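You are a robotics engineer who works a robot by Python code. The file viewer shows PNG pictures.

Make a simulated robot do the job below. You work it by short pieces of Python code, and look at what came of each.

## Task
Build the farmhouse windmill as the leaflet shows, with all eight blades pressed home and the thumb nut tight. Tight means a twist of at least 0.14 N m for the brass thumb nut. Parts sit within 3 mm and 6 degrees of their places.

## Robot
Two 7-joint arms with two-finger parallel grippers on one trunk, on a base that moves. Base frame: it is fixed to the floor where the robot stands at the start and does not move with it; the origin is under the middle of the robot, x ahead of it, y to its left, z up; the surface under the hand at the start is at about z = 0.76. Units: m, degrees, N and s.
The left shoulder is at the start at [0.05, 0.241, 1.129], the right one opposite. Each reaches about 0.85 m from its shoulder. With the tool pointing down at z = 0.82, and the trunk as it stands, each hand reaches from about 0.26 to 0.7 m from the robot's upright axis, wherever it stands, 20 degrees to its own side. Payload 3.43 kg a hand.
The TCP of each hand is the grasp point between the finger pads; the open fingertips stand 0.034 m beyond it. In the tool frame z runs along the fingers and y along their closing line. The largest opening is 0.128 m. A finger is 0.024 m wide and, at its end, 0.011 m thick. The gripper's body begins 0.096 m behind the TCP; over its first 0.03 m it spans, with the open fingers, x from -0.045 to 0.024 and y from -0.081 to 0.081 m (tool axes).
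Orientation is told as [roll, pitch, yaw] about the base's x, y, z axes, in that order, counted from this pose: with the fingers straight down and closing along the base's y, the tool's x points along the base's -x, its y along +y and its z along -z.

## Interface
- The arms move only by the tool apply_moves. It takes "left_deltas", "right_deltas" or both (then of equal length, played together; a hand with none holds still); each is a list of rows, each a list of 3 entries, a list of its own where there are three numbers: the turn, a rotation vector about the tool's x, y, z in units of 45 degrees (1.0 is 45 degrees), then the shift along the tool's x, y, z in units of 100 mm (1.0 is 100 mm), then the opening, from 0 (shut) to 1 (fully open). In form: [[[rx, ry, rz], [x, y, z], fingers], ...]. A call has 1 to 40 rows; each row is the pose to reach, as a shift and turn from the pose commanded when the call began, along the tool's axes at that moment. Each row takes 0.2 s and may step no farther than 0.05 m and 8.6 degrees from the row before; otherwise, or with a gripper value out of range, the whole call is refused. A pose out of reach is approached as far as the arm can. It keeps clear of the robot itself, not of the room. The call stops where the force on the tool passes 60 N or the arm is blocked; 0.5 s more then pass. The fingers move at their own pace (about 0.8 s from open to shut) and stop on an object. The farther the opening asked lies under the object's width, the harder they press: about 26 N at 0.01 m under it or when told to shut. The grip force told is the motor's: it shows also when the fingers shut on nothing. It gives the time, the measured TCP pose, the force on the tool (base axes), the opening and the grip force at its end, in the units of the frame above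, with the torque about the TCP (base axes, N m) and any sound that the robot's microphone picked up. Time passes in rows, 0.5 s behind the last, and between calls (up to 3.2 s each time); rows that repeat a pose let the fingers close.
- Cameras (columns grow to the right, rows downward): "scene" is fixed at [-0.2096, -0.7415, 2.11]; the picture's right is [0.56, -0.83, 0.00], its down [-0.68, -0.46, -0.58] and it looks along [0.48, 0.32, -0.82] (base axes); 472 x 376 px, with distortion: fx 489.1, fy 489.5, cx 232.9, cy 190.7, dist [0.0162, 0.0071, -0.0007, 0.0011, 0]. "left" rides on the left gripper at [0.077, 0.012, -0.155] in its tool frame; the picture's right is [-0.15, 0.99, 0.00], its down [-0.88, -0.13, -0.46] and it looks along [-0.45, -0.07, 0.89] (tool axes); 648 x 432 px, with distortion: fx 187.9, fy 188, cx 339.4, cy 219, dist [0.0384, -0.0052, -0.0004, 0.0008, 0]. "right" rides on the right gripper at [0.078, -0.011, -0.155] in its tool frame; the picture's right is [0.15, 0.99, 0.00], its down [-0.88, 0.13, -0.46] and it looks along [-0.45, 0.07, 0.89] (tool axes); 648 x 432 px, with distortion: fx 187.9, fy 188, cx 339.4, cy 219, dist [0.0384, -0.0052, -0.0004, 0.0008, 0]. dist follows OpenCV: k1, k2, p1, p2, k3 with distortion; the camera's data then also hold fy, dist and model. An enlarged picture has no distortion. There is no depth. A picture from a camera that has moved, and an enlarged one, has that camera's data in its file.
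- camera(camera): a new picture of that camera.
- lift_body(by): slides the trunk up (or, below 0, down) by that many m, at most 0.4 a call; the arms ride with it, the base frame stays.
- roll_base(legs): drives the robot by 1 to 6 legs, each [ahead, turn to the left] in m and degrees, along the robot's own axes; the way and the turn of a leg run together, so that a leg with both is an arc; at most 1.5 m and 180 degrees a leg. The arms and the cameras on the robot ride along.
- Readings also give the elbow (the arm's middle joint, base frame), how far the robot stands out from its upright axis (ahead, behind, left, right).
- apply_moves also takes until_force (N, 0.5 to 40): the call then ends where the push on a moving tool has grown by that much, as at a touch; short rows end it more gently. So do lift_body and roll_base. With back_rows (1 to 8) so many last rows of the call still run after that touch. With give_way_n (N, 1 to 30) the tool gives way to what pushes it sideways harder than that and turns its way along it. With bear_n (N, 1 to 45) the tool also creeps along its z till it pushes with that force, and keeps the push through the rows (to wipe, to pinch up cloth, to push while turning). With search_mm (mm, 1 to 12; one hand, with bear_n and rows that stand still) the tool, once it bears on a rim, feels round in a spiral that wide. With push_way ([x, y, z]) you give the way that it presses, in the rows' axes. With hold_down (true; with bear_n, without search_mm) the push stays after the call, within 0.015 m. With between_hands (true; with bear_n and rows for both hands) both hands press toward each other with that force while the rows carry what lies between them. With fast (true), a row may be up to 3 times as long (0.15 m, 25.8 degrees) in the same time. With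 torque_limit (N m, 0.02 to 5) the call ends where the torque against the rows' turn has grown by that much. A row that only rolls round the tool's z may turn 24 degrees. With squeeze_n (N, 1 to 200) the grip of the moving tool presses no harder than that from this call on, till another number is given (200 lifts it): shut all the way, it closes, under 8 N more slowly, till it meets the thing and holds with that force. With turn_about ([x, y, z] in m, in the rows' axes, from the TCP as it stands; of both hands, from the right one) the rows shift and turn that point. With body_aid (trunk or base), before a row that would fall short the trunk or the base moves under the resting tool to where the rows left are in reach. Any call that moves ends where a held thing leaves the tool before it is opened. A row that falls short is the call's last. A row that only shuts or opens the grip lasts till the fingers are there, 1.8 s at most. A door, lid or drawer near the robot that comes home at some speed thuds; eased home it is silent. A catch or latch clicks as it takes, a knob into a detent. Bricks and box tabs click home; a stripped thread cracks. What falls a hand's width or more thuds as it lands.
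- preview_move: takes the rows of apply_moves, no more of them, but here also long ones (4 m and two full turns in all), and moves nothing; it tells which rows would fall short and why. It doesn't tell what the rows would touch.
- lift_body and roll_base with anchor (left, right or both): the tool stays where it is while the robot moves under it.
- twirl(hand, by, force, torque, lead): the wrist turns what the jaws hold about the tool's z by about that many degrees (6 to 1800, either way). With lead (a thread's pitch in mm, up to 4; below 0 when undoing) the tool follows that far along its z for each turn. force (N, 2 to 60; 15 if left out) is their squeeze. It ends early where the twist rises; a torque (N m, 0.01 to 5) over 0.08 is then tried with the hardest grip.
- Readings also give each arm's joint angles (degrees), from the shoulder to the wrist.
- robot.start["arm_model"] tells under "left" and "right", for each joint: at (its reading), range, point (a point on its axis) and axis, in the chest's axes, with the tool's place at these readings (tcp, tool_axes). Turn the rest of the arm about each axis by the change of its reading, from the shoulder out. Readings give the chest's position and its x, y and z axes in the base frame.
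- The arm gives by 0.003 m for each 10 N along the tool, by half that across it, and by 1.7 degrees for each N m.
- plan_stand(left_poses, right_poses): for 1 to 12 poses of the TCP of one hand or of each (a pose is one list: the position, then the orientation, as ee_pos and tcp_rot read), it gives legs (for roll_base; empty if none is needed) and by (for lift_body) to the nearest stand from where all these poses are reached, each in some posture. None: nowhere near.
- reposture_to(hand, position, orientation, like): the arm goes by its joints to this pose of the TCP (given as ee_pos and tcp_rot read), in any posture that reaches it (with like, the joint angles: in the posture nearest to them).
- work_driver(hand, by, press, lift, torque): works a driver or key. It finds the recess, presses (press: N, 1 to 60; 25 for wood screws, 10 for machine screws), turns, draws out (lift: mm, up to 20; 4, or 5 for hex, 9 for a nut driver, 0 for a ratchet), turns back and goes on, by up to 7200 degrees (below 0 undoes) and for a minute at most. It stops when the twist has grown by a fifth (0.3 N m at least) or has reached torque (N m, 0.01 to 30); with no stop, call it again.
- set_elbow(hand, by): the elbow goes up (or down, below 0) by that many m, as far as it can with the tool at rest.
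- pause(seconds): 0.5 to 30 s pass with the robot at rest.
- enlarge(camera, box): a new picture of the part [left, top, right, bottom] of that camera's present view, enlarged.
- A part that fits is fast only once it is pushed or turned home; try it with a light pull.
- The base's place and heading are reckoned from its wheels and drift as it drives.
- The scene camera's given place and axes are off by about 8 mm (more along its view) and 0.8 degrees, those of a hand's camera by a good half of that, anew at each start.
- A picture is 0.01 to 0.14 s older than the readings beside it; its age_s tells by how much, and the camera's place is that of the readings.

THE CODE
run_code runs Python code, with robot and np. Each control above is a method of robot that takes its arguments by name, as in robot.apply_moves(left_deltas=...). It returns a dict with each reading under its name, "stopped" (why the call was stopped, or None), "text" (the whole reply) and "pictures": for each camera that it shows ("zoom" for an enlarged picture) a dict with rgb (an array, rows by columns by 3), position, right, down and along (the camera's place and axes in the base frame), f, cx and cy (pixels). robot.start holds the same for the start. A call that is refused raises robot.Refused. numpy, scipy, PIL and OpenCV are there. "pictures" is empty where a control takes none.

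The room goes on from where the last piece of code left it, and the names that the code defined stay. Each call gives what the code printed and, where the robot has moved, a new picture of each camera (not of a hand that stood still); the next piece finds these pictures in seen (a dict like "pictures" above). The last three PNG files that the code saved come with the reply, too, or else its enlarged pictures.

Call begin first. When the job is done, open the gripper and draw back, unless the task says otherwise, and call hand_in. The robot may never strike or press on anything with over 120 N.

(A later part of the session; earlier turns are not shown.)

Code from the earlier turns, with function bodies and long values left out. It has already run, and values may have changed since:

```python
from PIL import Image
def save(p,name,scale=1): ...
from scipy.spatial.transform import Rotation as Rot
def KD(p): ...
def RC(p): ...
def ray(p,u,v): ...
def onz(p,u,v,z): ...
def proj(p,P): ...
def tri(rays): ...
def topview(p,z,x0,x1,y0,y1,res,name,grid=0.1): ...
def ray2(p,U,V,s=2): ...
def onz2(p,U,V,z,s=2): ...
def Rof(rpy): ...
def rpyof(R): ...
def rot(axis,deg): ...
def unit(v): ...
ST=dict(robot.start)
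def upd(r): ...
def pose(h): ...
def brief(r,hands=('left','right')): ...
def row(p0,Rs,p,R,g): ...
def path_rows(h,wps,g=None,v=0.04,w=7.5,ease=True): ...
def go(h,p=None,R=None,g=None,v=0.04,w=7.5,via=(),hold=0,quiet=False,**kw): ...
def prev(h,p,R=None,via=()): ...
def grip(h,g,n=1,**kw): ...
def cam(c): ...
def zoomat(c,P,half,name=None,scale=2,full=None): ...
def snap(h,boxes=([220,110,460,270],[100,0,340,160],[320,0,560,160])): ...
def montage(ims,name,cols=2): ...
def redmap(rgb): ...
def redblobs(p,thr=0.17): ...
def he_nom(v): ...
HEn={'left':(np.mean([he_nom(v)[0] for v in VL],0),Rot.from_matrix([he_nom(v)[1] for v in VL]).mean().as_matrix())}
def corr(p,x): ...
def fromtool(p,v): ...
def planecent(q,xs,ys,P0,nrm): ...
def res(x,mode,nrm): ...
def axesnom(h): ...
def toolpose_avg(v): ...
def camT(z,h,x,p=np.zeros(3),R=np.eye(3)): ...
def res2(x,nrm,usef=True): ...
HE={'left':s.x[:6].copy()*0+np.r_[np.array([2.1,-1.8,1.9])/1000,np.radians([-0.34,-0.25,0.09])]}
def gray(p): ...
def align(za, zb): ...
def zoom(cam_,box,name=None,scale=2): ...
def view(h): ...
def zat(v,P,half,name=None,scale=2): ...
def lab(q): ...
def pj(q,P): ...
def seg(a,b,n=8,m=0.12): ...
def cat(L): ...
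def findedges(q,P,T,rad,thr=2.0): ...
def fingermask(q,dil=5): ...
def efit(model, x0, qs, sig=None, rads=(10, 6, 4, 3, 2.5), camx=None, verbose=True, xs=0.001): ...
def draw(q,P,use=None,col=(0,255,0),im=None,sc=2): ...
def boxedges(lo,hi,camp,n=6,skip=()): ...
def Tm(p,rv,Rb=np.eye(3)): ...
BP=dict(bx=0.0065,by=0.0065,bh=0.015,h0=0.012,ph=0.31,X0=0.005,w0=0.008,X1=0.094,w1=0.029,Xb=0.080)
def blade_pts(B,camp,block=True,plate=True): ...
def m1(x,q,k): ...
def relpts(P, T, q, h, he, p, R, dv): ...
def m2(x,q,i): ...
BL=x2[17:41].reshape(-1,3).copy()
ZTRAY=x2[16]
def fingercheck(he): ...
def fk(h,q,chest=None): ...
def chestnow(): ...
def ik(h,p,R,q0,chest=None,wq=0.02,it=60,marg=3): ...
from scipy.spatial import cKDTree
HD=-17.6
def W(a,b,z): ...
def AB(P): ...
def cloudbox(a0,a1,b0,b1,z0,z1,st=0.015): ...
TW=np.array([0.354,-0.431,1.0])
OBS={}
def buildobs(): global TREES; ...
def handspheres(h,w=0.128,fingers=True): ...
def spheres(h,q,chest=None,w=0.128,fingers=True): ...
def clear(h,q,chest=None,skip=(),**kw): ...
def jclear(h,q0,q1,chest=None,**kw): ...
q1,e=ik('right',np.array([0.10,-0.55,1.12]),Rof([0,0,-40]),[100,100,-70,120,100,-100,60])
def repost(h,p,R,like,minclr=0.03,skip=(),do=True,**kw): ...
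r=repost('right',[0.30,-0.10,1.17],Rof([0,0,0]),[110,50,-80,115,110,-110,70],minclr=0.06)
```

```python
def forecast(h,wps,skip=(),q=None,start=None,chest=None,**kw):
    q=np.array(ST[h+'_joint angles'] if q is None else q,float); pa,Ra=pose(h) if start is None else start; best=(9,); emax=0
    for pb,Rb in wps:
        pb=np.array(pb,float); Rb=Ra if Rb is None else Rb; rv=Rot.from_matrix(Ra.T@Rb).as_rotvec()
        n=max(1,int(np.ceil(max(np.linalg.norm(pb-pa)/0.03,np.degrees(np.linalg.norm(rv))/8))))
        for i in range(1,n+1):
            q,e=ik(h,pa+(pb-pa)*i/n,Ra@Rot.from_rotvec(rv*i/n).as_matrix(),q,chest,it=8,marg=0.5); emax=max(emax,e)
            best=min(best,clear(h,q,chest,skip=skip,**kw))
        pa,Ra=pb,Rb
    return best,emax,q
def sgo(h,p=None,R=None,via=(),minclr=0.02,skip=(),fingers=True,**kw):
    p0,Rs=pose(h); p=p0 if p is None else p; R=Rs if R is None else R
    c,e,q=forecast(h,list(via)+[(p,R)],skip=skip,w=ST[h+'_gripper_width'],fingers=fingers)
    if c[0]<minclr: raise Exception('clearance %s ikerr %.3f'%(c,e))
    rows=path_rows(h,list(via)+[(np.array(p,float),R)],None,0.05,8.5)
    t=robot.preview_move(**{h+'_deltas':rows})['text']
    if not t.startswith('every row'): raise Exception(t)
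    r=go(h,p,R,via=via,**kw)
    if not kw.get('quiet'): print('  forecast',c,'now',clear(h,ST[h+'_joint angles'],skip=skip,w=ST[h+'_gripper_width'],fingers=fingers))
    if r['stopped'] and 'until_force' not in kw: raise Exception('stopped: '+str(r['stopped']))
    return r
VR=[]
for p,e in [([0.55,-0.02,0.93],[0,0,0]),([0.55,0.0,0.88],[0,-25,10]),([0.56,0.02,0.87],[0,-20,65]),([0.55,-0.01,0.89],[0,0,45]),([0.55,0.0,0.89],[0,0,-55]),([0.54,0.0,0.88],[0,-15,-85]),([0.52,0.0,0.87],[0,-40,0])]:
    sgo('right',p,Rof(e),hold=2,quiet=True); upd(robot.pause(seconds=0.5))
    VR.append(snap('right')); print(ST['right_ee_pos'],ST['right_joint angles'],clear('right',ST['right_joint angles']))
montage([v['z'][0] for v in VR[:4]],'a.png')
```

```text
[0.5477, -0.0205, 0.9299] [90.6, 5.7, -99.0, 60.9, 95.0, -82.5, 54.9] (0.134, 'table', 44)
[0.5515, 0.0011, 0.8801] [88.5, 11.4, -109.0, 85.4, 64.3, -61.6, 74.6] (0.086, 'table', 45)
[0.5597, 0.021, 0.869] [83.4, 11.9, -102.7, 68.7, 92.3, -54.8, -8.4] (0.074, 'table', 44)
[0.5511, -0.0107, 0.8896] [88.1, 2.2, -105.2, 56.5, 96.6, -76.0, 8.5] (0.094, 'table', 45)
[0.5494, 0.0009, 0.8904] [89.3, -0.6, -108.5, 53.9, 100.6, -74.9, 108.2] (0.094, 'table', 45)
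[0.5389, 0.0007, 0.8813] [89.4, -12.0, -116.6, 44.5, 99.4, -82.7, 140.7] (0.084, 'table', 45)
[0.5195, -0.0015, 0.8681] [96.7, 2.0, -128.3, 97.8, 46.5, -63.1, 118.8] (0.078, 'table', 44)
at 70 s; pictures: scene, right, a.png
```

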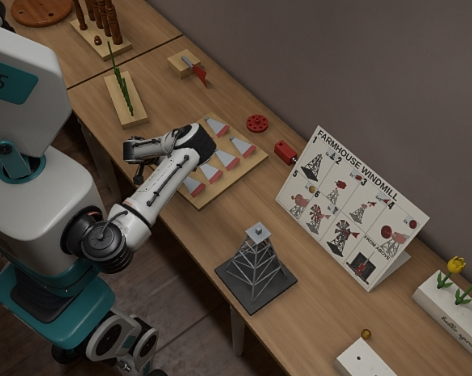

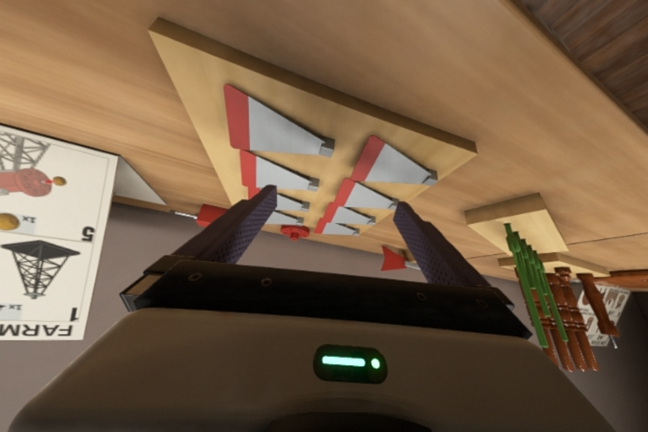

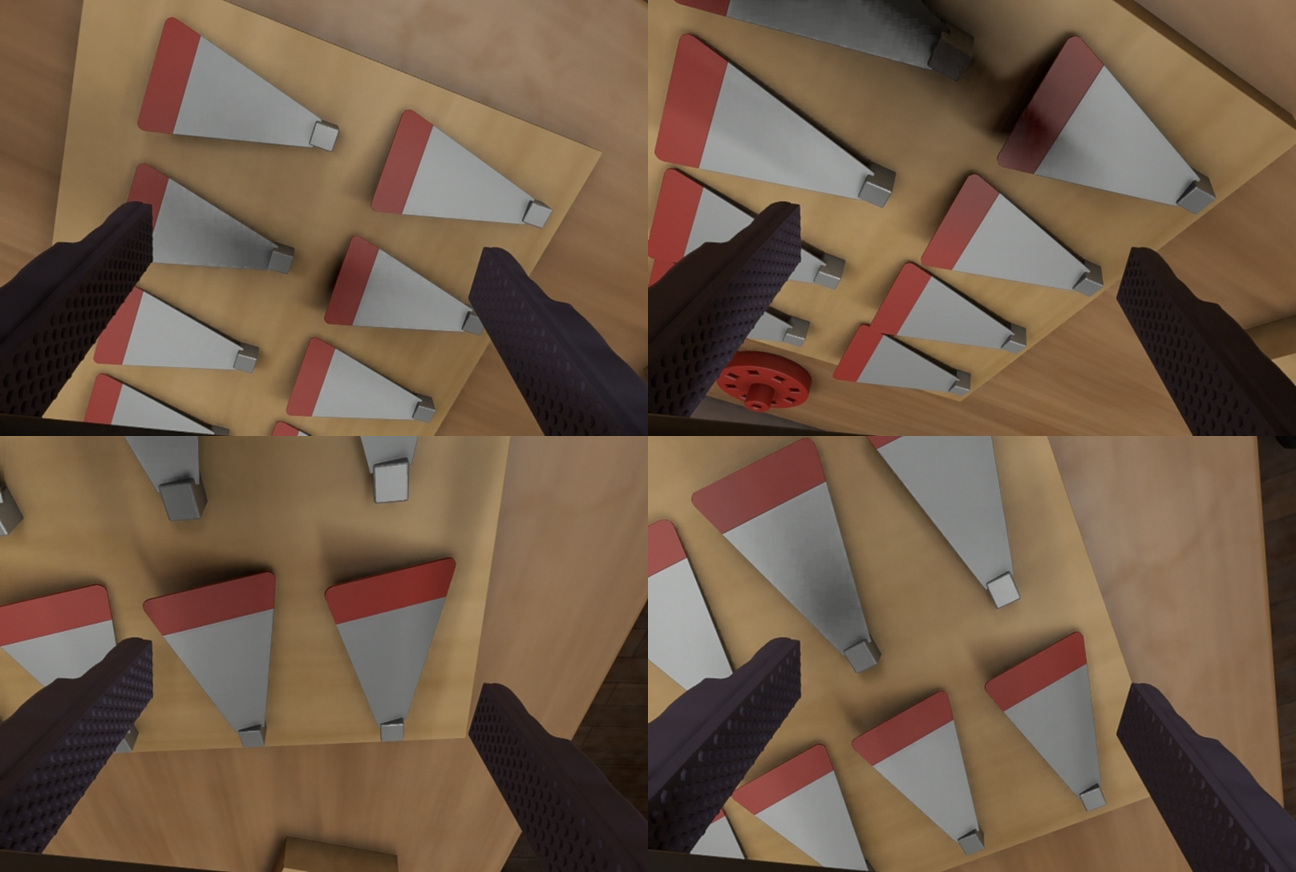

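```python
HEn['right']=(np.mean([he_nom(v)[0] for v in VR],0),Rot.from_matrix([he_nom(v)[1] for v in VR]).mean().as_matrix()); print(HEn['right'])
HE['right']=np.zeros(6)
for v in VR: v['pa'],v['Ra']=toolpose_avg(v)
rawR=[(k,z,v['pa'],v['Ra']) for k,v in enumerate(VR) for z in v['z']]
Pb,Tb=blade_pts(BP,np.array([0,0,1.]))[:2]
Pall=np.vstack([Pb@rot([0,0,1],np.degrees(b[2])).T+np.r_[b[:2],ZTRAY] for b in BL]); Tall=np.vstack([Tb@rot([0,0,1],np.degrees(b[2])).T for b in BL])
qsR=[fingermask(camT(z,'right',HE['right'],p,R)) for k,z,p,R in rawR]
UR=[np.concatenate([blade_pts(BP,rot([0,0,1],np.degrees(b[2])).T@(q['position']-np.r_[b[:2],ZTRAY]))[2] for b in BL]) for q in qsR]
def m3(x,q,i):
    k,z,p,R=rawR[i]; Rz=rot([0,0,1],np.degrees(x[9])); c=np.array([0.6,0,0.78])
    P,T=relpts((Pall-c)@Rz.T+c+x[6:9],Tall@Rz.T,q,'right',x[:6],p,R,x[10+6*k:16+6*k]); return P,T,UR[i]
x0=np.zeros(10+42); sig=np.r_[[0.004]*3,[0.008]*3,[0.002]*3,0.003,([0.0004]*3+[0.001]*3)*7]
x3,sd=efit(m3,x0,qsR,sig,rads=(14,10,6,4,2.5))
print('HE',x3[:3]*1000,np.degrees(x3[3:6]),'sd',sd[:3]*1000,np.degrees(sd[3:6]),'offset',x3[6:9]*1000,np.degrees(x3[9])); print(x3[10:].reshape(-1,6)*([1000]*3+[57.3]*3))
HE['right']=x3[:6].copy()
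zf=zoom('right',[260,160,420,267],'a.png')
```

```text
(array([ 0.077 , -0.0106, -0.1555]), array([[ 0.1455, -0.8806, -0.4509],
       [ 0.9894,  0.1297,  0.066 ],
       [ 0.0004, -0.4557,  0.8901]]))
fit ['571/736 med0.14 in546', '62/736 med0.06 in59', '37/736 med0.30 in31', '626/736 med0.20 in598', '124/736 med0.17 in122', '59/736 med0.19 in56', '294/736 med0.19 in263', '214/736 med0.14 in204', '80/736 med0.12 in65', '440/736 med0.13 in428', '114/736 med0.09 in114', '46/736 med0.09 in46', '500/784 med0.17 in466', '10/784 med0.17 in10', '72/784 med0.20 in63', '456/800 med0.17 in443', '24/800 med0.15 in24', '192/800 med0.22 in173', '665/736 med0.32 in621', '104/736 med0.19 in101', '46/736 med0.25 in46']
HE [1.6281 0.5849 0.4483] [-0.6007 -0.1737  0.474 ] sd [0.2573 0.2909 0.5879] [0.0353 0.0259 0.0852] offset [ 0.1258  0.5068 -1.2358] -0.14535597336619044
[[ 0.1393  0.2046  0.0988  0.0004 -0.0134  0.0622]
 [-0.1502 -0.1737 -0.4461 -0.041   0.0128  0.0098]
 [ 0.1972  0.096   0.2031  0.0245  0.0565  0.043 ]
 [-0.0699  0.023   0.3444  0.0152  0.0006 -0.0749]
 [-0.2371  0.2327  0.1388  0.0075  0.029  -0.0092]
 [ 0.0996 -0.411  -0.2454 -0.0199  0.0655 -0.0577]
 [ 0.0202  0.0121 -0.0467  0.0362 -0.0111  0.0419]]
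at 70 s; pictures: a.png
```

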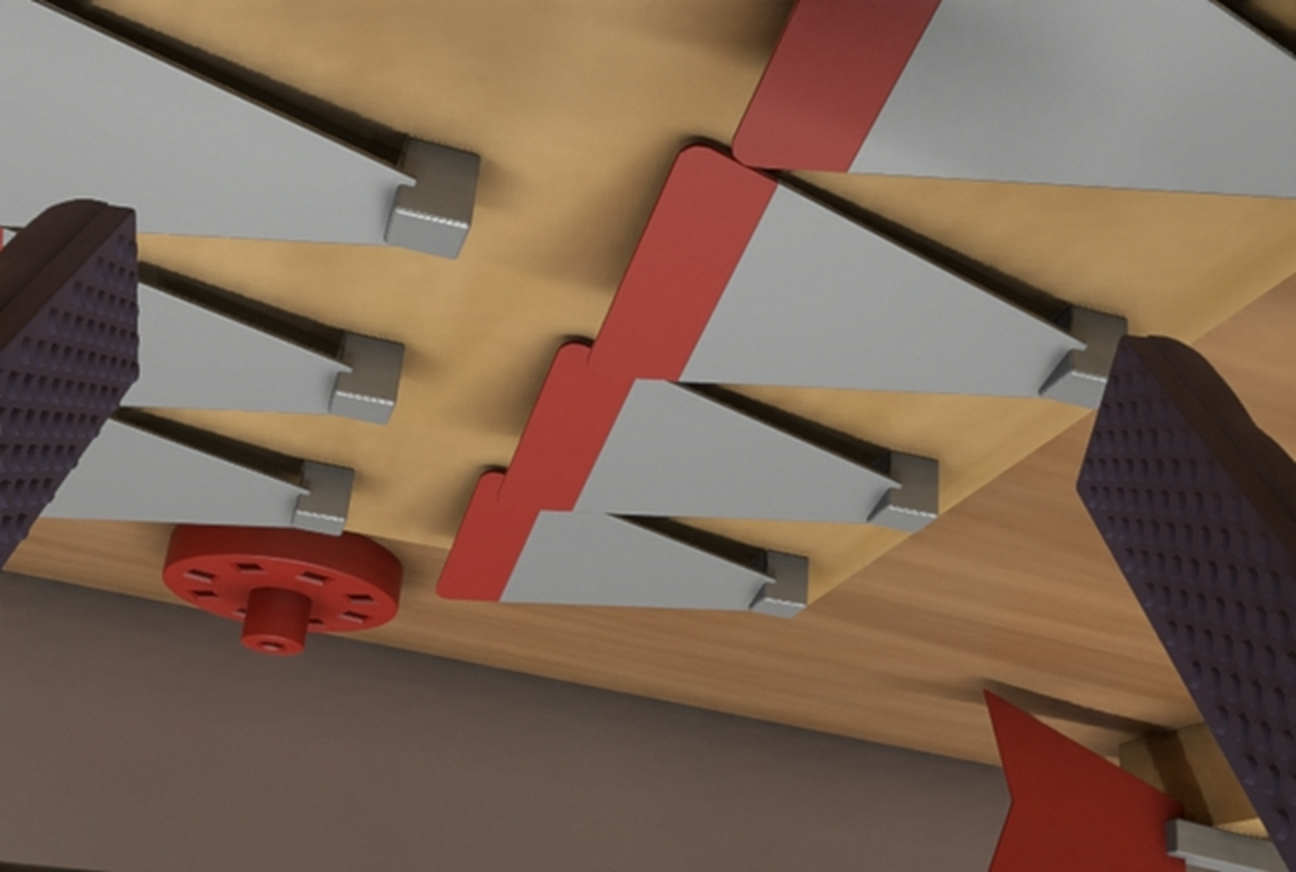

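```python
q=camT(zf,'right',HE['right'])
for uv in [(134,209),(139,378),(1120,336),(1077,487)]:
    o,d=ray2(q,*uv); print((o+d*(0.034-o[2])/d[2])*1000)
HUB=W(0.866,0.147,0.78); HEAD=W(0.85,-0.005,0.78)
VH=[]
for p,e in [([0.70,-0.10,0.95],[0,-30,-10]),([0.72,-0.15,0.92],[0,-35,15]),([0.72,-0.05,0.92],[0,-35,-35])]:
    sgo('right',p,Rof(e),hold=2,quiet=True); v=view('right'); print(ST['right_ee_pos'],ST['right_joint angles'],clear('right',ST['right_joint angles']))
    VH.append((zat(v,HUB,30),zat(v,HEAD,45)))
montage([a for b in VH for a in b],'a.png')
```

```text
[ 11.697  -64.1617  34.    ]
[-11.8044 -63.8172  34.    ]
[11.6498 65.0434 34.    ]
[-11.1556  65.403   34.    ]
[0.7004, -0.0988, 0.9524] [96.5, 6.5, -118.4, 54.0, 83.7, -56.1, 65.1] (0.157, 'table', 45)
[0.7214, -0.1536, 0.9178] [91.3, 20.5, -115.3, 58.2, 86.6, -37.5, 31.1] (0.127, 'table', 44)
Traceback (most recent call last):
  File "code30", line 8, in <module>
    sgo('right',p,Rof(e),hold=2,quiet=True); v=view('right'); print(ST['right_ee_pos'],ST['right_joint angles'],clear('right',ST['right_joint angles']))
    ~~~^^^^^^^^^^^^^^^^^^^^^^^^^^^^^^^^^^^^
  File "code28", line 18, in sgo
    if not t.startswith('every row'): raise Exception(t)
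                                      ^^^^^^^^^^^^^^^^^^
Exception: right hand would fall short: row 6 (row 6: the arm is stretched; short by 0.014 m and 7.0 degrees; no clear posture reaches the last pose from here; it does with the base 0.1 m ahead and 0.0 to the left; it does with the tool turned by [20.0, -14.0, 17.0] degrees about the base axes; with body_aid the robot looks for a place from which the rows are in reach)
at 74 s; pictures: scene, right, 196_zoom.png, 201_zoom.png, 202_zoom.png
```

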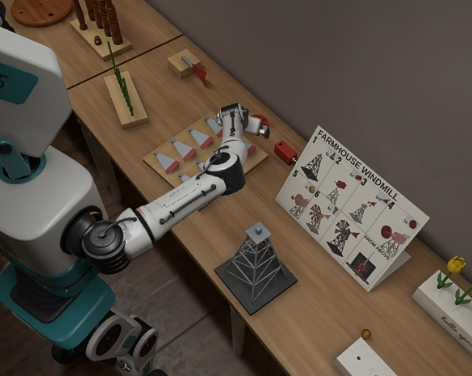

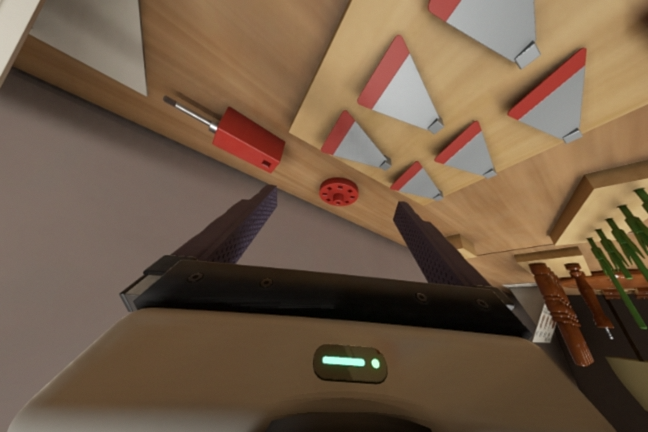

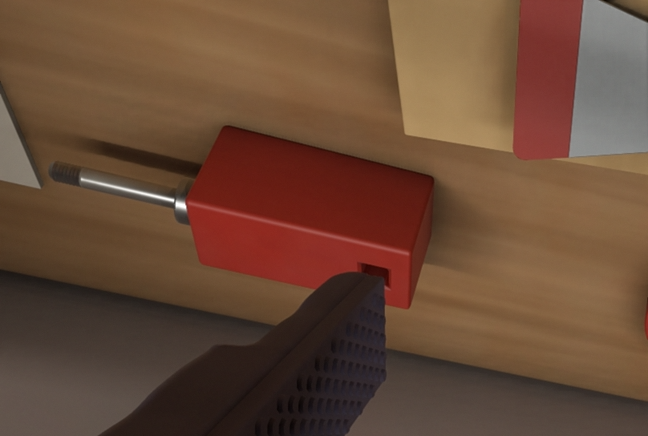

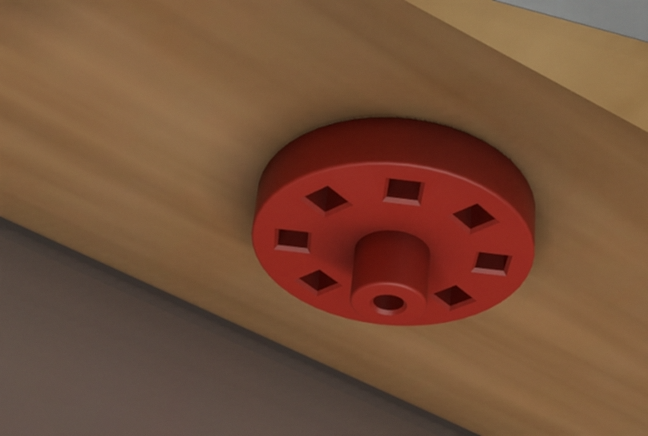

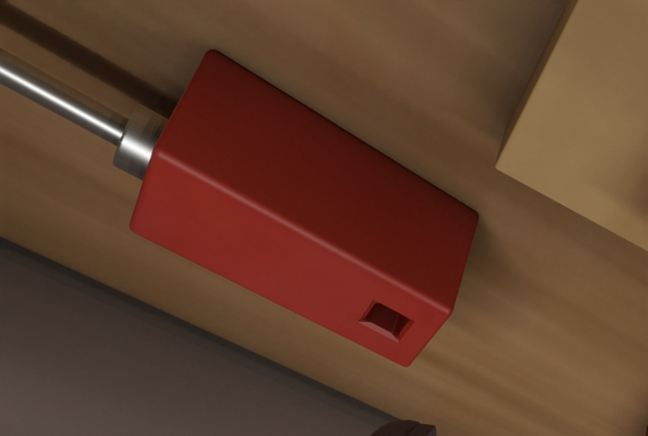

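```python
v=view('right'); zsh=zat(v,W(0.85,-0.085,0.785),32,'b.png')
sgo('right',[0.63,-0.17,1.0],Rof([0,-12,0]),hold=2,quiet=True); v=view('right')
VH.append((zat(v,HUB,24),zat(v,HEAD+W(0,-0.02,0),36)))
montage([VH[0][0],VH[2][0],VH[2][1]],'a.png')
for nm,a,b in [('head top near-shaft',(186,200),(155,152)),('head top near-rear',(409,252),(452,311)),('head top far-shaft',(199,263),(130,229)),('head top far-rear',(410,308),(408,367)),('bot near-shaft',(224,125),(210,49)),('bot near-rear',(434,177),(479,213))]:
    P,e=tri([ray(VH[0][1],*a),ray(VH[1][1],*b)]); print(nm,AB(P),e)
print(AB(onz(VH[1][0],388,302,0.80)),AB(onz(VH[1][0],393,238,0.776)))
```

```text
head top near-shaft [ 0.8331 -0.0448  0.8028] [0.00028329309169984336, 0.00028329309169986726]
head top near-rear [0.8334 0.0354 0.8032] [0.00020577771021554567, 0.00020577771021556638]
head top far-shaft [ 0.8653 -0.0453  0.8043] [0.00025643296749830604, 0.00025643296749819903]
head top far-rear [0.8695 0.0356 0.8017] [5.5512881539812915e-05, 5.551288153969609e-05]
bot near-shaft [ 0.8332 -0.045   0.7605] [6.80612307467539e-05, 6.806123074690029e-05]
bot near-rear [0.8355 0.0356 0.7589] [0.0002990170104449231, 0.0002990170104449592]
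[0.8619 0.1679 0.8   ] [0.8651 0.1701 0.776 ]
at 77 s; pictures: scene, right, b.png, a.png
```

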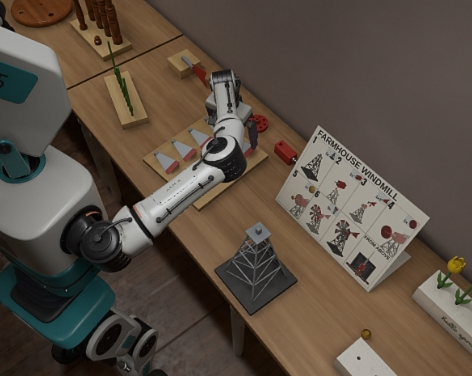

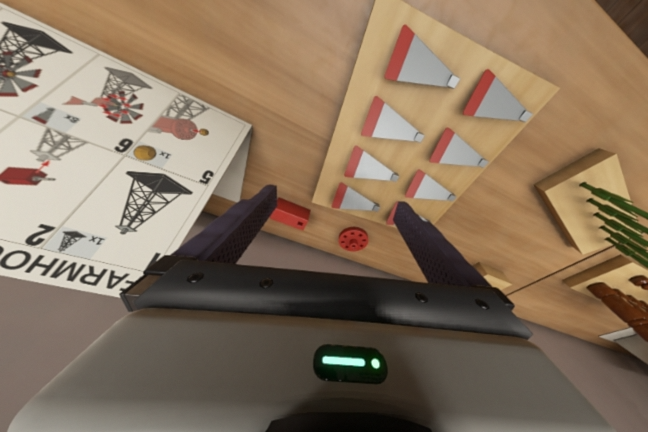

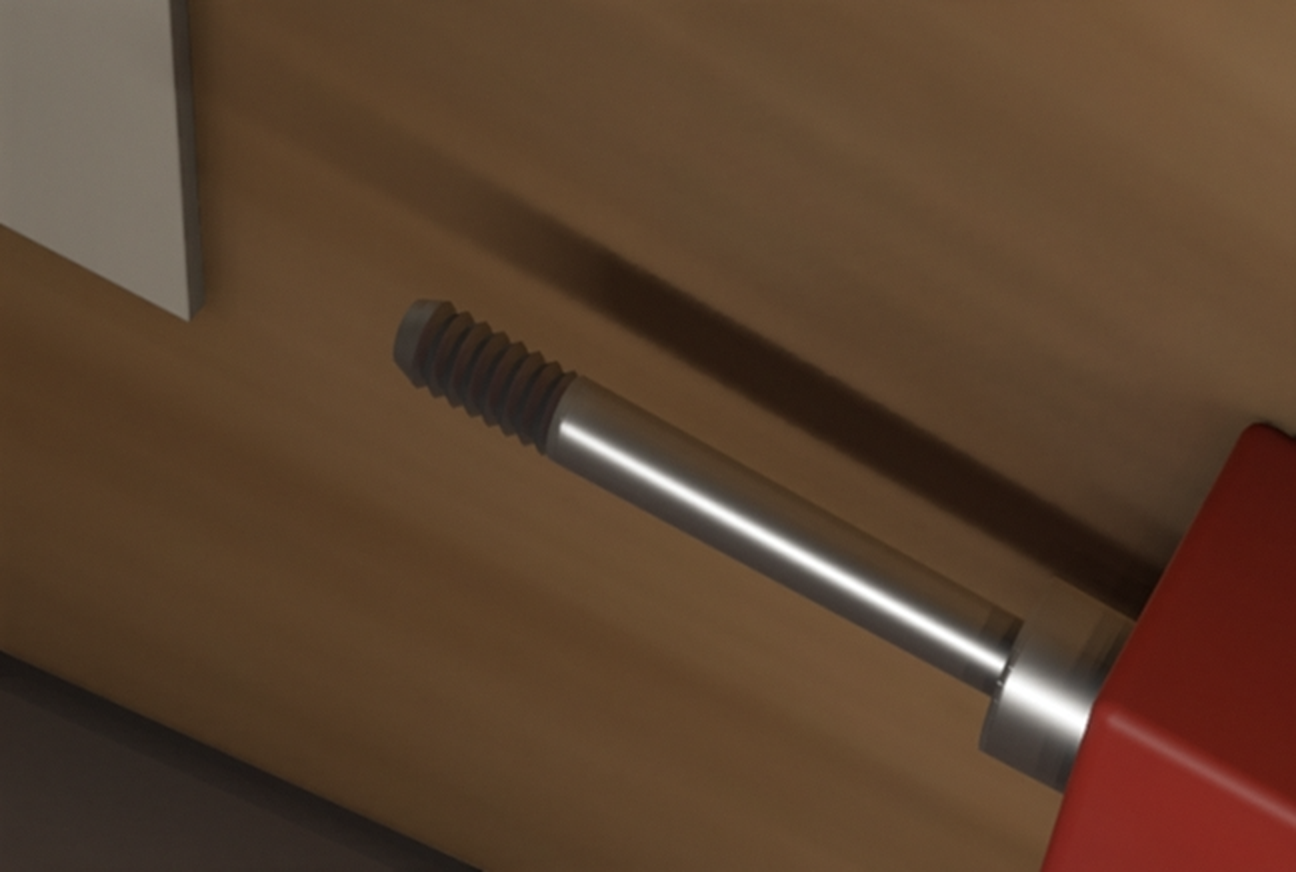

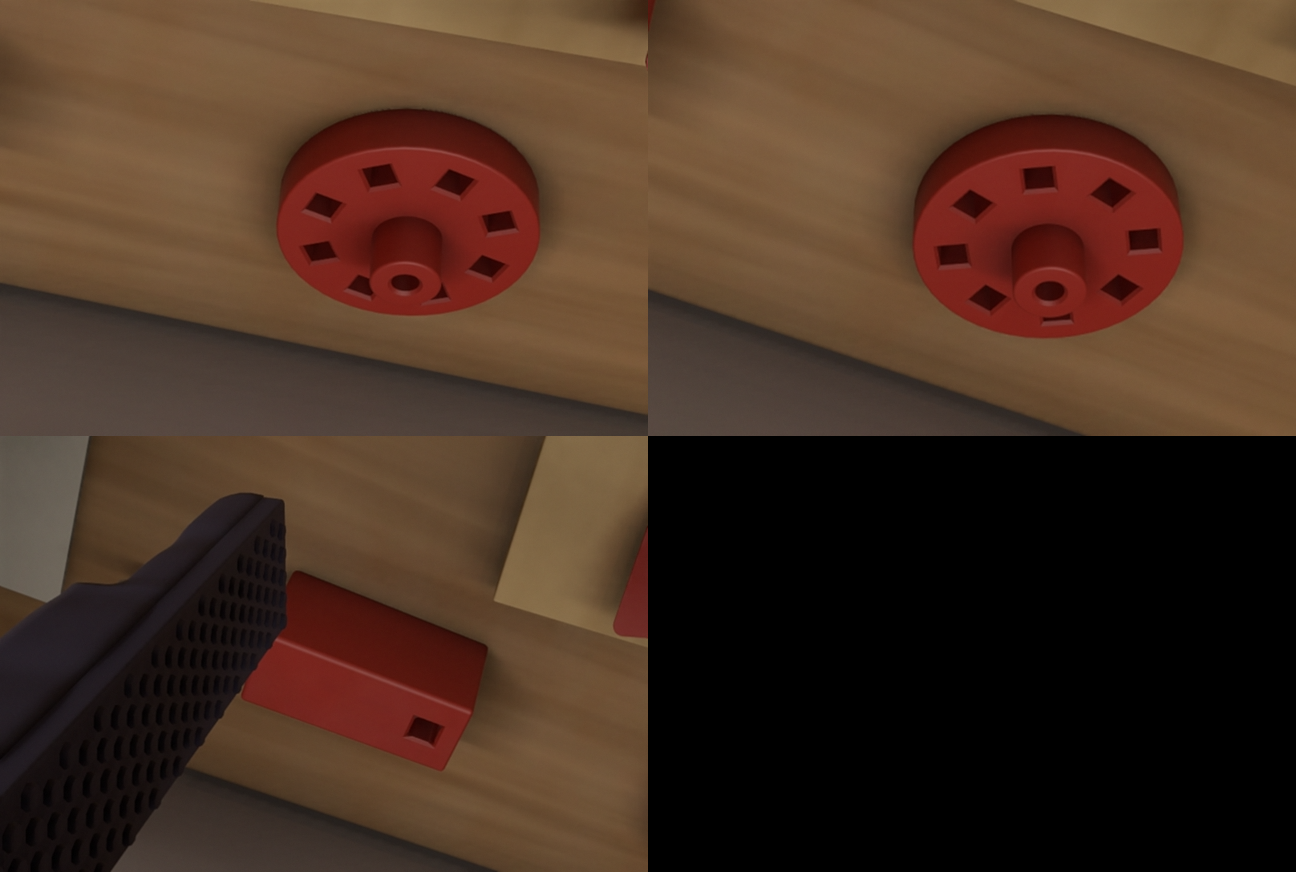

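```python
def circ(r,z,n=36,a0=0):
    a=np.linspace(0,2*np.pi,n,endpoint=False)+a0
    return np.c_[r*np.cos(a),r*np.sin(a),np.full(n,z)],np.c_[-np.sin(a),np.cos(a),np.zeros(n)]
def segdist(P,c,A,B):
    # distance between sight lines P->c and the segment A-B
    s=np.linspace(0,1,8)[:,None]; Q=A+(B-A)*s; d=c-P; d/=np.linalg.norm(d,axis=1)[:,None]
    w=Q[None]-P[:,None]; t=np.maximum((w*d[:,None]).sum(2),0)
    return np.linalg.norm(w-t[...,None]*d[:,None],axis=2).min(1)
# hub frame: origin on the axis in the holes' face, Z along the boss
HB=dict(Rd=0.041,td=0.016,rb=0.0105,hb=0.023,rh=0.029,ho=0.005,hi=0.004,dc=0.0015,rbore=0.0047)
def hub_pts(H,c,holes=range(8),inner=True,top=True,back=False):
    L=[];U=[]
    P,T=circ(H['Rd'],0,48); L.append((P,T)); U.append(np.ones(48,bool))
    P,T=circ(H['Rd'],-H['td'],48); L.append((P,T)); U.append((((c-P)[:,:2]*P[:,:2]).sum(1)>0.15*H['Rd']*np.linalg.norm((c-P)[:,:2],axis=1))&back)
    for k in range(8):
        Rk=rot([0,0,1],45*k); hs=H['ho']; hi=H['hi']
        for (sx,sy,ex_,ey_) in ((1,1,-1,1),(-1,1,-1,-1),(-1,-1,1,-1),(1,-1,1,1)):
            P,T=seg([H['rh']+sx*hs,sy*hs,0],[H['rh']+ex_*hs,ey_*hs,0],3,0.25); L.append((P@Rk.T,T@Rk.T))
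            nrm=Rk@np.array([sx+ex_,sy+ey_,0])/2; d=unit(c-Rk@[H['rh'],0,0])
            nearside=d@nrm>0.45*d[2]
            U.append(np.full(3,(k in holes) and (nearside or not inner)))
            P,T=seg([H['rh']+sx*hi,sy*hi,-H['dc']],[H['rh']+ex_*hi,ey_*hi,-H['dc']],3,0.3); L.append((P@Rk.T,T@Rk.T))
            U.append(np.full(3,(k in holes) and inner and d@nrm<0.2*d[2]))
    P,T=cat(L); U=np.concatenate(U)
    U&=segdist(P,c,np.zeros(3),np.array([0,0,H['hb']]))>H['rb']+0.001
    P2,T2=circ(H['rb'],H['hb'],20); P3,T3=circ(H['rbore'],H['hb'],14)
    return np.vstack([P,P2,P3]),np.vstack([T,T2,T3]),np.r_[U,np.full(34,top)]
hk=list(HB); qs=[a[0] for a in VH]
P1=onz(qs[1],403,191,0.776); C=onz(qs[1],393,236,0.776); ph=np.arctan2(*(P1-C)[[1,0]]); print(np.linalg.norm(P1-C),np.degrees(ph))
def m4(x,q,k):
    H=dict(zip(hk,x[4:13])); R=rot([0,0,1],np.degrees(x[3])); p=x[:3]+x[13+3*k:16+3*k]
    P,T,U=hub_pts(H,R.T@(q['position']-p),back=True); return P@R.T+p,T@R.T,U
x0=np.r_[C,ph,[HB[k] for k in hk],np.zeros(9)]; sig=np.r_[[0.003]*3,0.1,[0.002]*5,[0.001]*4,[0.0004]*9]
x,sd=efit(m4,x0,qs,sig,rads=(14,10,7,5,3,2))
print(AB(x[:3]),np.degrees(x[3]),{k:round(float(a)*1000,2) for k,a in zip(hk,x[4:13])}); xhub=x
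ims=[draw(qs[k],m4(x,qs[k],k)[0],m4(x,qs[k],k)[2],sc=1) for k in (1,2)]
# head frame: origin middle of the underside, X along the shaft, Z up
HDp=dict(L=0.0805,Wd=0.035,Ht=0.044,hx=-0.030,ho=0.0058,zs=0.024,rs=0.004,xt=0.0945,rc=0.008,xc=0.048)
def cyl_sil(A,B,r,c,n):
    ax=unit(B-A); d=c-A; d=d-ax*(d@ax); D=np.linalg.norm(d); e=d/D; f=np.cross(ax,e); ca=r/D; sa=np.sqrt(1-ca*ca)
    return cat([seg(A+r*(e*ca+s*f*sa),B+r*(e*ca+s*f*sa),n,0.05) for s in (1,-1)])
def head_pts(H,c,shaft=True,hole=True):
    P,T,U=boxedges([-H['L']/2,-H['Wd']/2,0],[H['L']/2,H['Wd']/2,H['Ht']],c,n=10)
    o=H['ho']; Ph,Th=cat([seg([H['hx']+sx*o,sy*o,H['Ht']],[H['hx']+ex_*o,ey_*o,H['Ht']],4,0.25) for (sx,sy,ex_,ey_) in ((1,1,-1,1),(-1,1,-1,-1),(-1,-1,1,-1),(1,-1,1,1))])
    Ps,Ts=cyl_sil(np.array([H['xc']+0.003,0,H['zs']]),np.array([H['xt']-0.013,0,H['zs']]),H['rs'],c,12)
    return np.vstack([P,Ph,Ps]),np.vstack([T,Th,Ts]),np.r_[U,np.full(16,hole and c[2]>H['Ht']),np.full(24,shaft)]
dk=list(HDp); qs=[fingermask(a[1]) for a in VH]+[zsh]
def m5(x,q,k):
    H=dict(zip(dk,x[4:14])); R=rot([0,0,1],np.degrees(x[3])); p=x[:3]+x[14+3*min(k,[0,1,2,1][k]):17+3*min(k,[0,1,2,1][k])]
    P,T,U=head_pts(H,R.T@(q['position']-p)); return P@R.T+p,T@R.T,U
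x0=np.r_[W(0.851,-0.005,0.7595),np.radians(HD-90),[HDp[k] for k in dk],np.zeros(9)]; sig=np.r_[[0.003]*3,0.1,[0.002]*10,[0.0004]*9]
x,sd=efit(m5,x0,qs,sig,rads=(14,10,7,5,3,2))
print(AB(x[:3]),np.degrees(x[3]),{k:round(float(a)*1000,2) for k,a in zip(dk,x[4:14])}); xhead=x
ims+=[draw(qs[k],m5(x,qs[k],k)[0],m5(x,qs[k],k)[2],sc=1) for k in (0,1)]
montage(ims,'a.png')
Rh=rot([0,0,1],np.degrees(x[3]))
for nm,uv in (('tip',(408,333)),('thread end',(560,413)),('collar face',(1015,660))):
    o,d=ray2(zsh,*uv); o=Rh.T@(o-x[:3]); d=Rh.T@d; print(nm,(o-d*o[1]/d[1])*1000)
```

```text
0.021164373901073986 -165.67512703701226
fit ['116/170 med0.17 in103', '117/178 med0.23 in108', '126/184 med0.18 in112']
[0.8706 0.1748 0.7756] -161.7831021669015 {'Rd': 40.68, 'td': 15.04, 'rb': 10.49, 'hb': 17.54, 'rh': 29.94, 'ho': 10.42, 'hi': 3.01, 'dc': 5.54, 'rbore': 4.2}
fit ['121/130 med0.25 in107', '107/110 med0.26 in99', '84/110 med0.24 in75', '43/110 med0.51 in34']
[ 0.8507 -0.0052  0.7597] -108.37371471456018 {'L': 81.36, 'Wd': 35.02, 'Ht': 42.75, 'hx': -27.03, 'ho': 5.22, 'zs': 22.38, 'rs': 5.43, 'xt': 94.5, 'rc': 8.0, 'xc': 48.0}
tip [95.1472  0.     28.0981]
thread end [84.6472  0.     27.8138]
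collar face [49.3403 -0.     27.6991]
at 77 s; pictures: a.png
```

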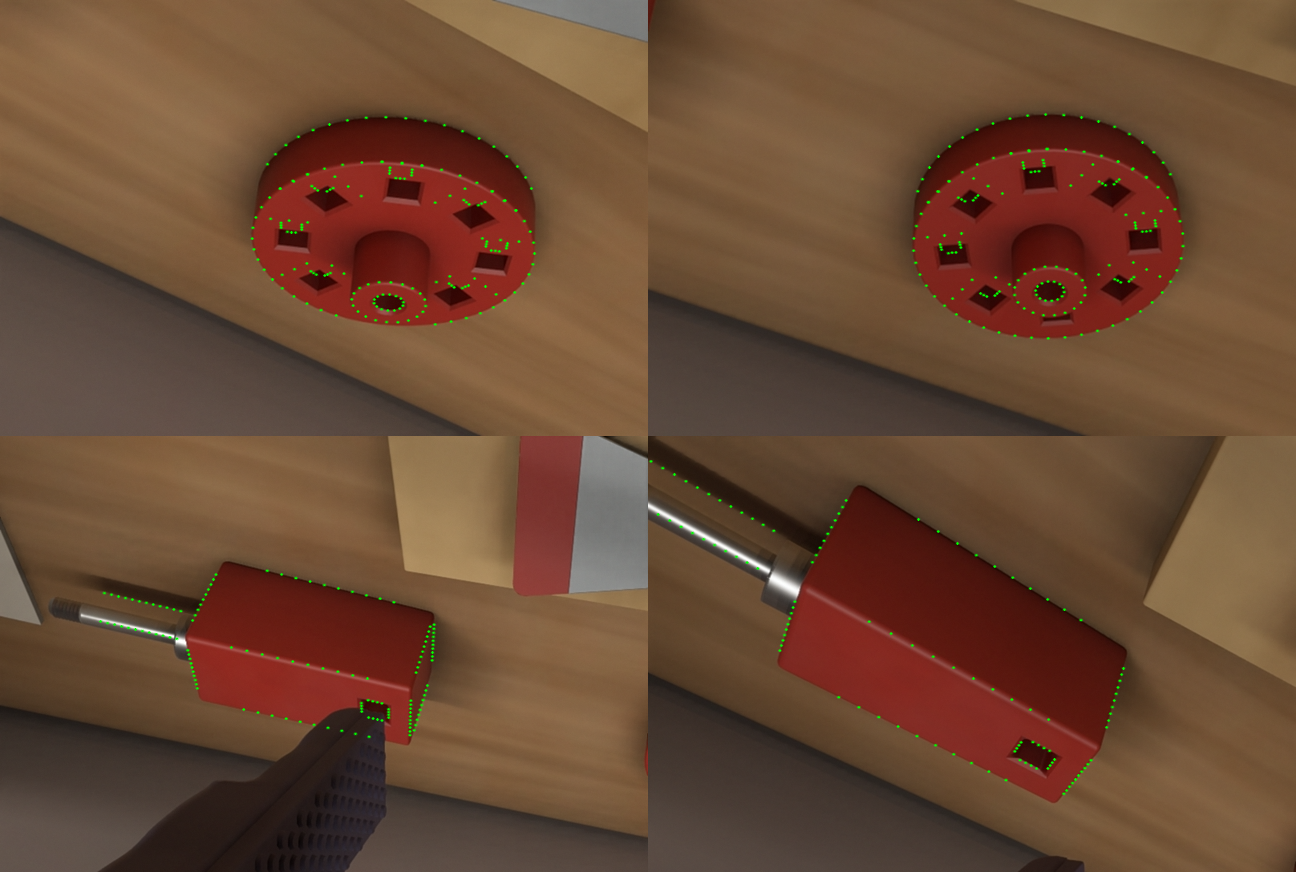

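```python
HB.update(Rd=0.0407,td=0.015,hb=0.0175,rh=0.030,ho=0.0052,hi=0.0041,dc=0.0012,rbore=0.0043)
qs=[a[0] for a in VH]
x0=np.r_[xhub[:3],np.radians(-162.5),[HB[k] for k in hk],xhub[13:]]; sig=np.r_[[0.002]*3,0.05,[0.001]*5,[0.0005]*4,[0.0004]*9]
x,sd=efit(m4,x0,qs,sig,rads=(5,4,3,2))
print(AB(x[:3]),np.degrees(x[3]),{k:round(float(a)*1000,2) for k,a in zip(hk,x[4:13])}); xhub=x; HB.update(dict(zip(hk,x[4:13])))
ims=[draw(qs[k],m4(x,qs[k],k)[0],m4(x,qs[k],k)[2],sc=1) for k in (1,2)]
HDp.update(L=0.0812,Wd=0.0355,Ht=0.043,hx=-0.0275,ho=0.0065,zs=0.028,xt=0.096,xc=0.049)
qs=[a[1] for a in VH]+[zsh]
x0=np.r_[xhead[:4],[HDp[k] for k in dk],xhead[14:]]; sig=np.r_[[0.002]*3,0.05,[0.001]*10,[0.0004]*9]
x,sd=efit(m5,x0,qs,sig,rads=(5,4,3,2))
print(AB(x[:3]),np.degrees(x[3]),{k:round(float(a)*1000,2) for k,a in zip(dk,x[4:14])}); xhead=x; HDp.update(dict(zip(dk,x[4:14])))
ims+=[draw(qs[k],m5(x,qs[k],k)[0],m5(x,qs[k],k)[2],sc=1) for k in (3,1)]
montage(ims,'a.png')
```

```text
fit ['167/171 med0.09 in160', '170/179 med0.12 in170', '183/186 med0.11 in180']
[0.871  0.175  0.7752] -164.25632464807987 {'Rd': 40.77, 'td': 15.1, 'rb': 10.48, 'hb': 17.53, 'rh': 28.97, 'ho': 4.7, 'hi': 4.24, 'dc': 0.59, 'rbore': 4.21}
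fit ['121/130 med0.18 in111', '105/110 med0.26 in101', '83/110 med0.22 in79', '43/110 med0.35 in29']
[ 0.8509 -0.0052  0.7595] -108.37120218740701 {'L': 81.37, 'Wd': 35.05, 'Ht': 42.78, 'hx': -27.02, 'ho': 5.24, 'zs': 27.64, 'rs': 3.94, 'xt': 96.0, 'rc': 8.0, 'xc': 49.0}
at 77 s; pictures: a.png
```

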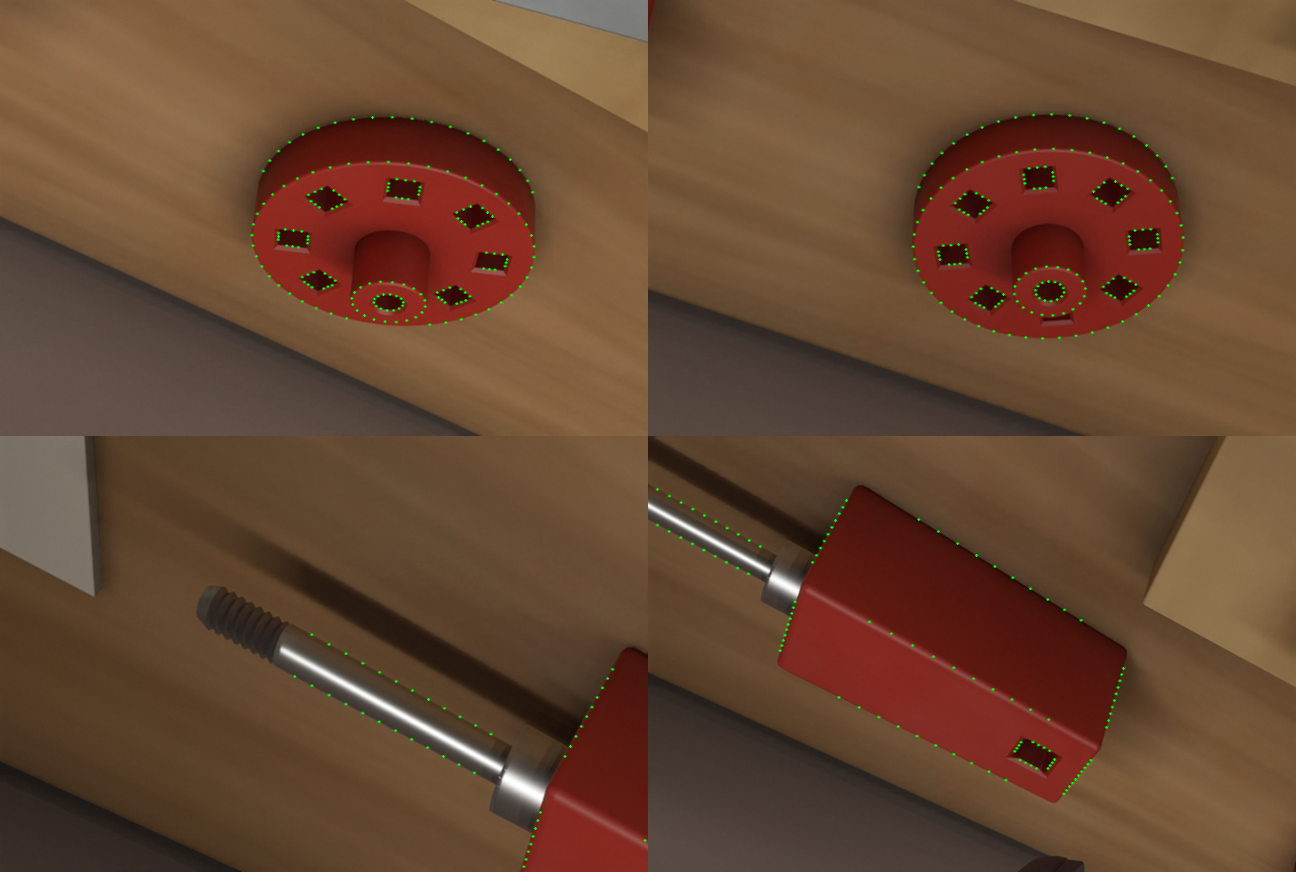

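```python
VT=[]
for p,e in [([0.43,-0.33,1.12],[0,0,-70]),([0.35,-0.38,1.11],[0,-20,-60]),([0.32,-0.42,1.12],[0,-10,-20])]:
    sgo('right',p,Rof(e),hold=2,quiet=True); v=view('right'); print(ST['right_ee_pos'],ST['right_joint angles'],clear('right',ST['right_joint angles']))
    VT.append((zat(v,TW+[0,0,0.005],36),zat(v,TW-[0,0,0.15],100)))
montage([a for b in VT for a in b],'a.png')
```

```text
[0.4332, -0.3301, 1.1195] [135.4, 58.1, -122.4, 100.8, 113.5, -93.4, 106.6] (0.088, 'tower', 44)
[0.3488, -0.3795, 1.1127] [146.0, 74.3, -123.5, 129.9, 94.8, -104.7, 109.3] (0.072, 'tower', 44)
[0.3213, -0.4206, 1.1179] [148.1, 92.4, -116.5, 124.9, 98.6, -111.2, 53.4] (0.082, 'tower', 45)
at 84 s; pictures: scene, right, a.png
```

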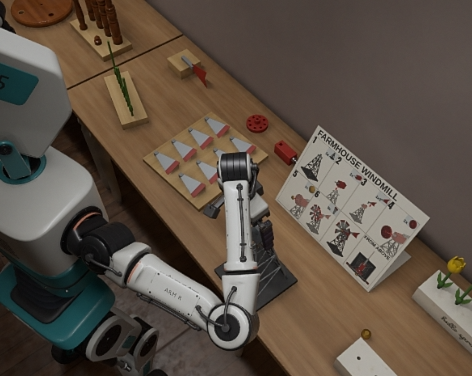

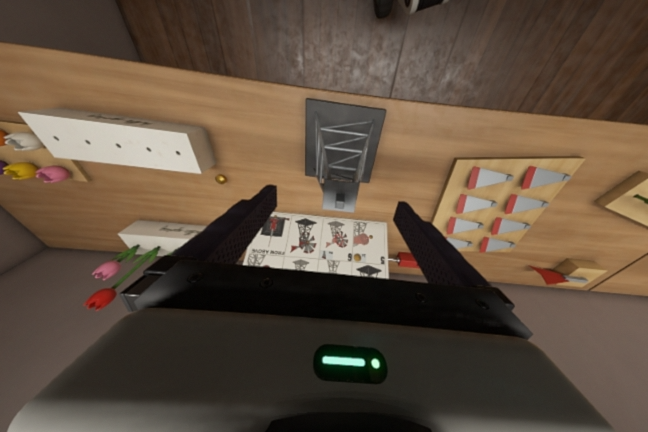

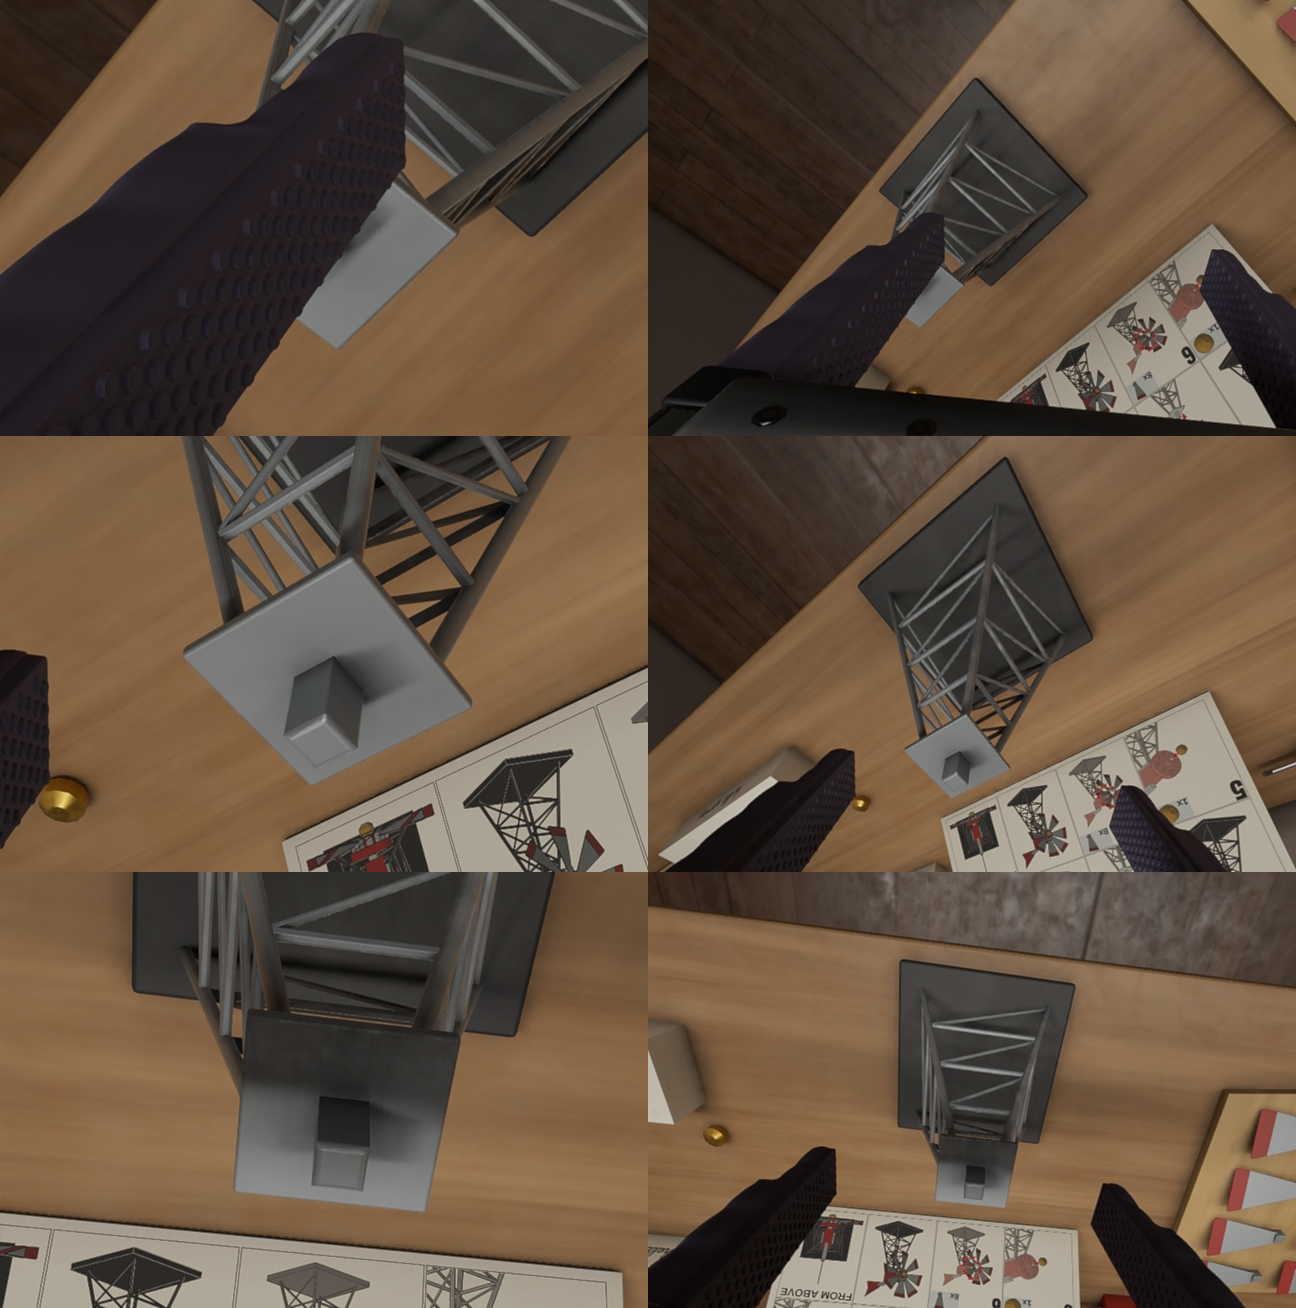

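```python
a,b=VT[1][0],VT[2][0]
for nm,u1,u2 in [('far-right',(313,783-436),(234,1191-872)),('far-left',(472,706-436),(425,1211-872)),('near-right',(185,656-436),(250,1015-872)),('near-left',(353,561-436),(459,1037-872)),('pegtop',(321,739-436),(339,1169-872))]:
    P,e=tri([ray(a,*u1),ray(b,*u2)]); print(nm,AB(P),e)
P,e=tri([ray(VT[1][1],861-648,803-436),ray(VT[2][1],715-648,1136-872)]); print('nut',AB(P),e)
zl1=zoom('right',[262,212,395,270]); 
im=np.asarray(zl1['rgb'])[::-1,::-1]; Image.fromarray(im.astype(np.uint8)).resize((1296,872),Image.LANCZOS).save('a.png')
```

```text
far-right [ 0.4919 -0.3239  1.0186] [0.00033190995977639624, 0.00033190995977647756]
far-left [ 0.4922 -0.2748  1.0196] [0.0002536059649897915, 0.00025360596498983344]
near-right [ 0.4426 -0.3222  1.0201] [4.670768296075046e-05, 4.670768296075446e-05]
near-left [ 0.4437 -0.2741  1.0198] [0.0004652297009713973, 0.0004652297009715011]
pegtop [ 0.4678 -0.299   1.0404] [0.000703394905685286, 0.0007033949056852362]
nut [ 0.5966 -0.6274  0.7657] [0.0006698415664213009, 0.0006698415664212076]
at 84 s; pictures: a.png
```

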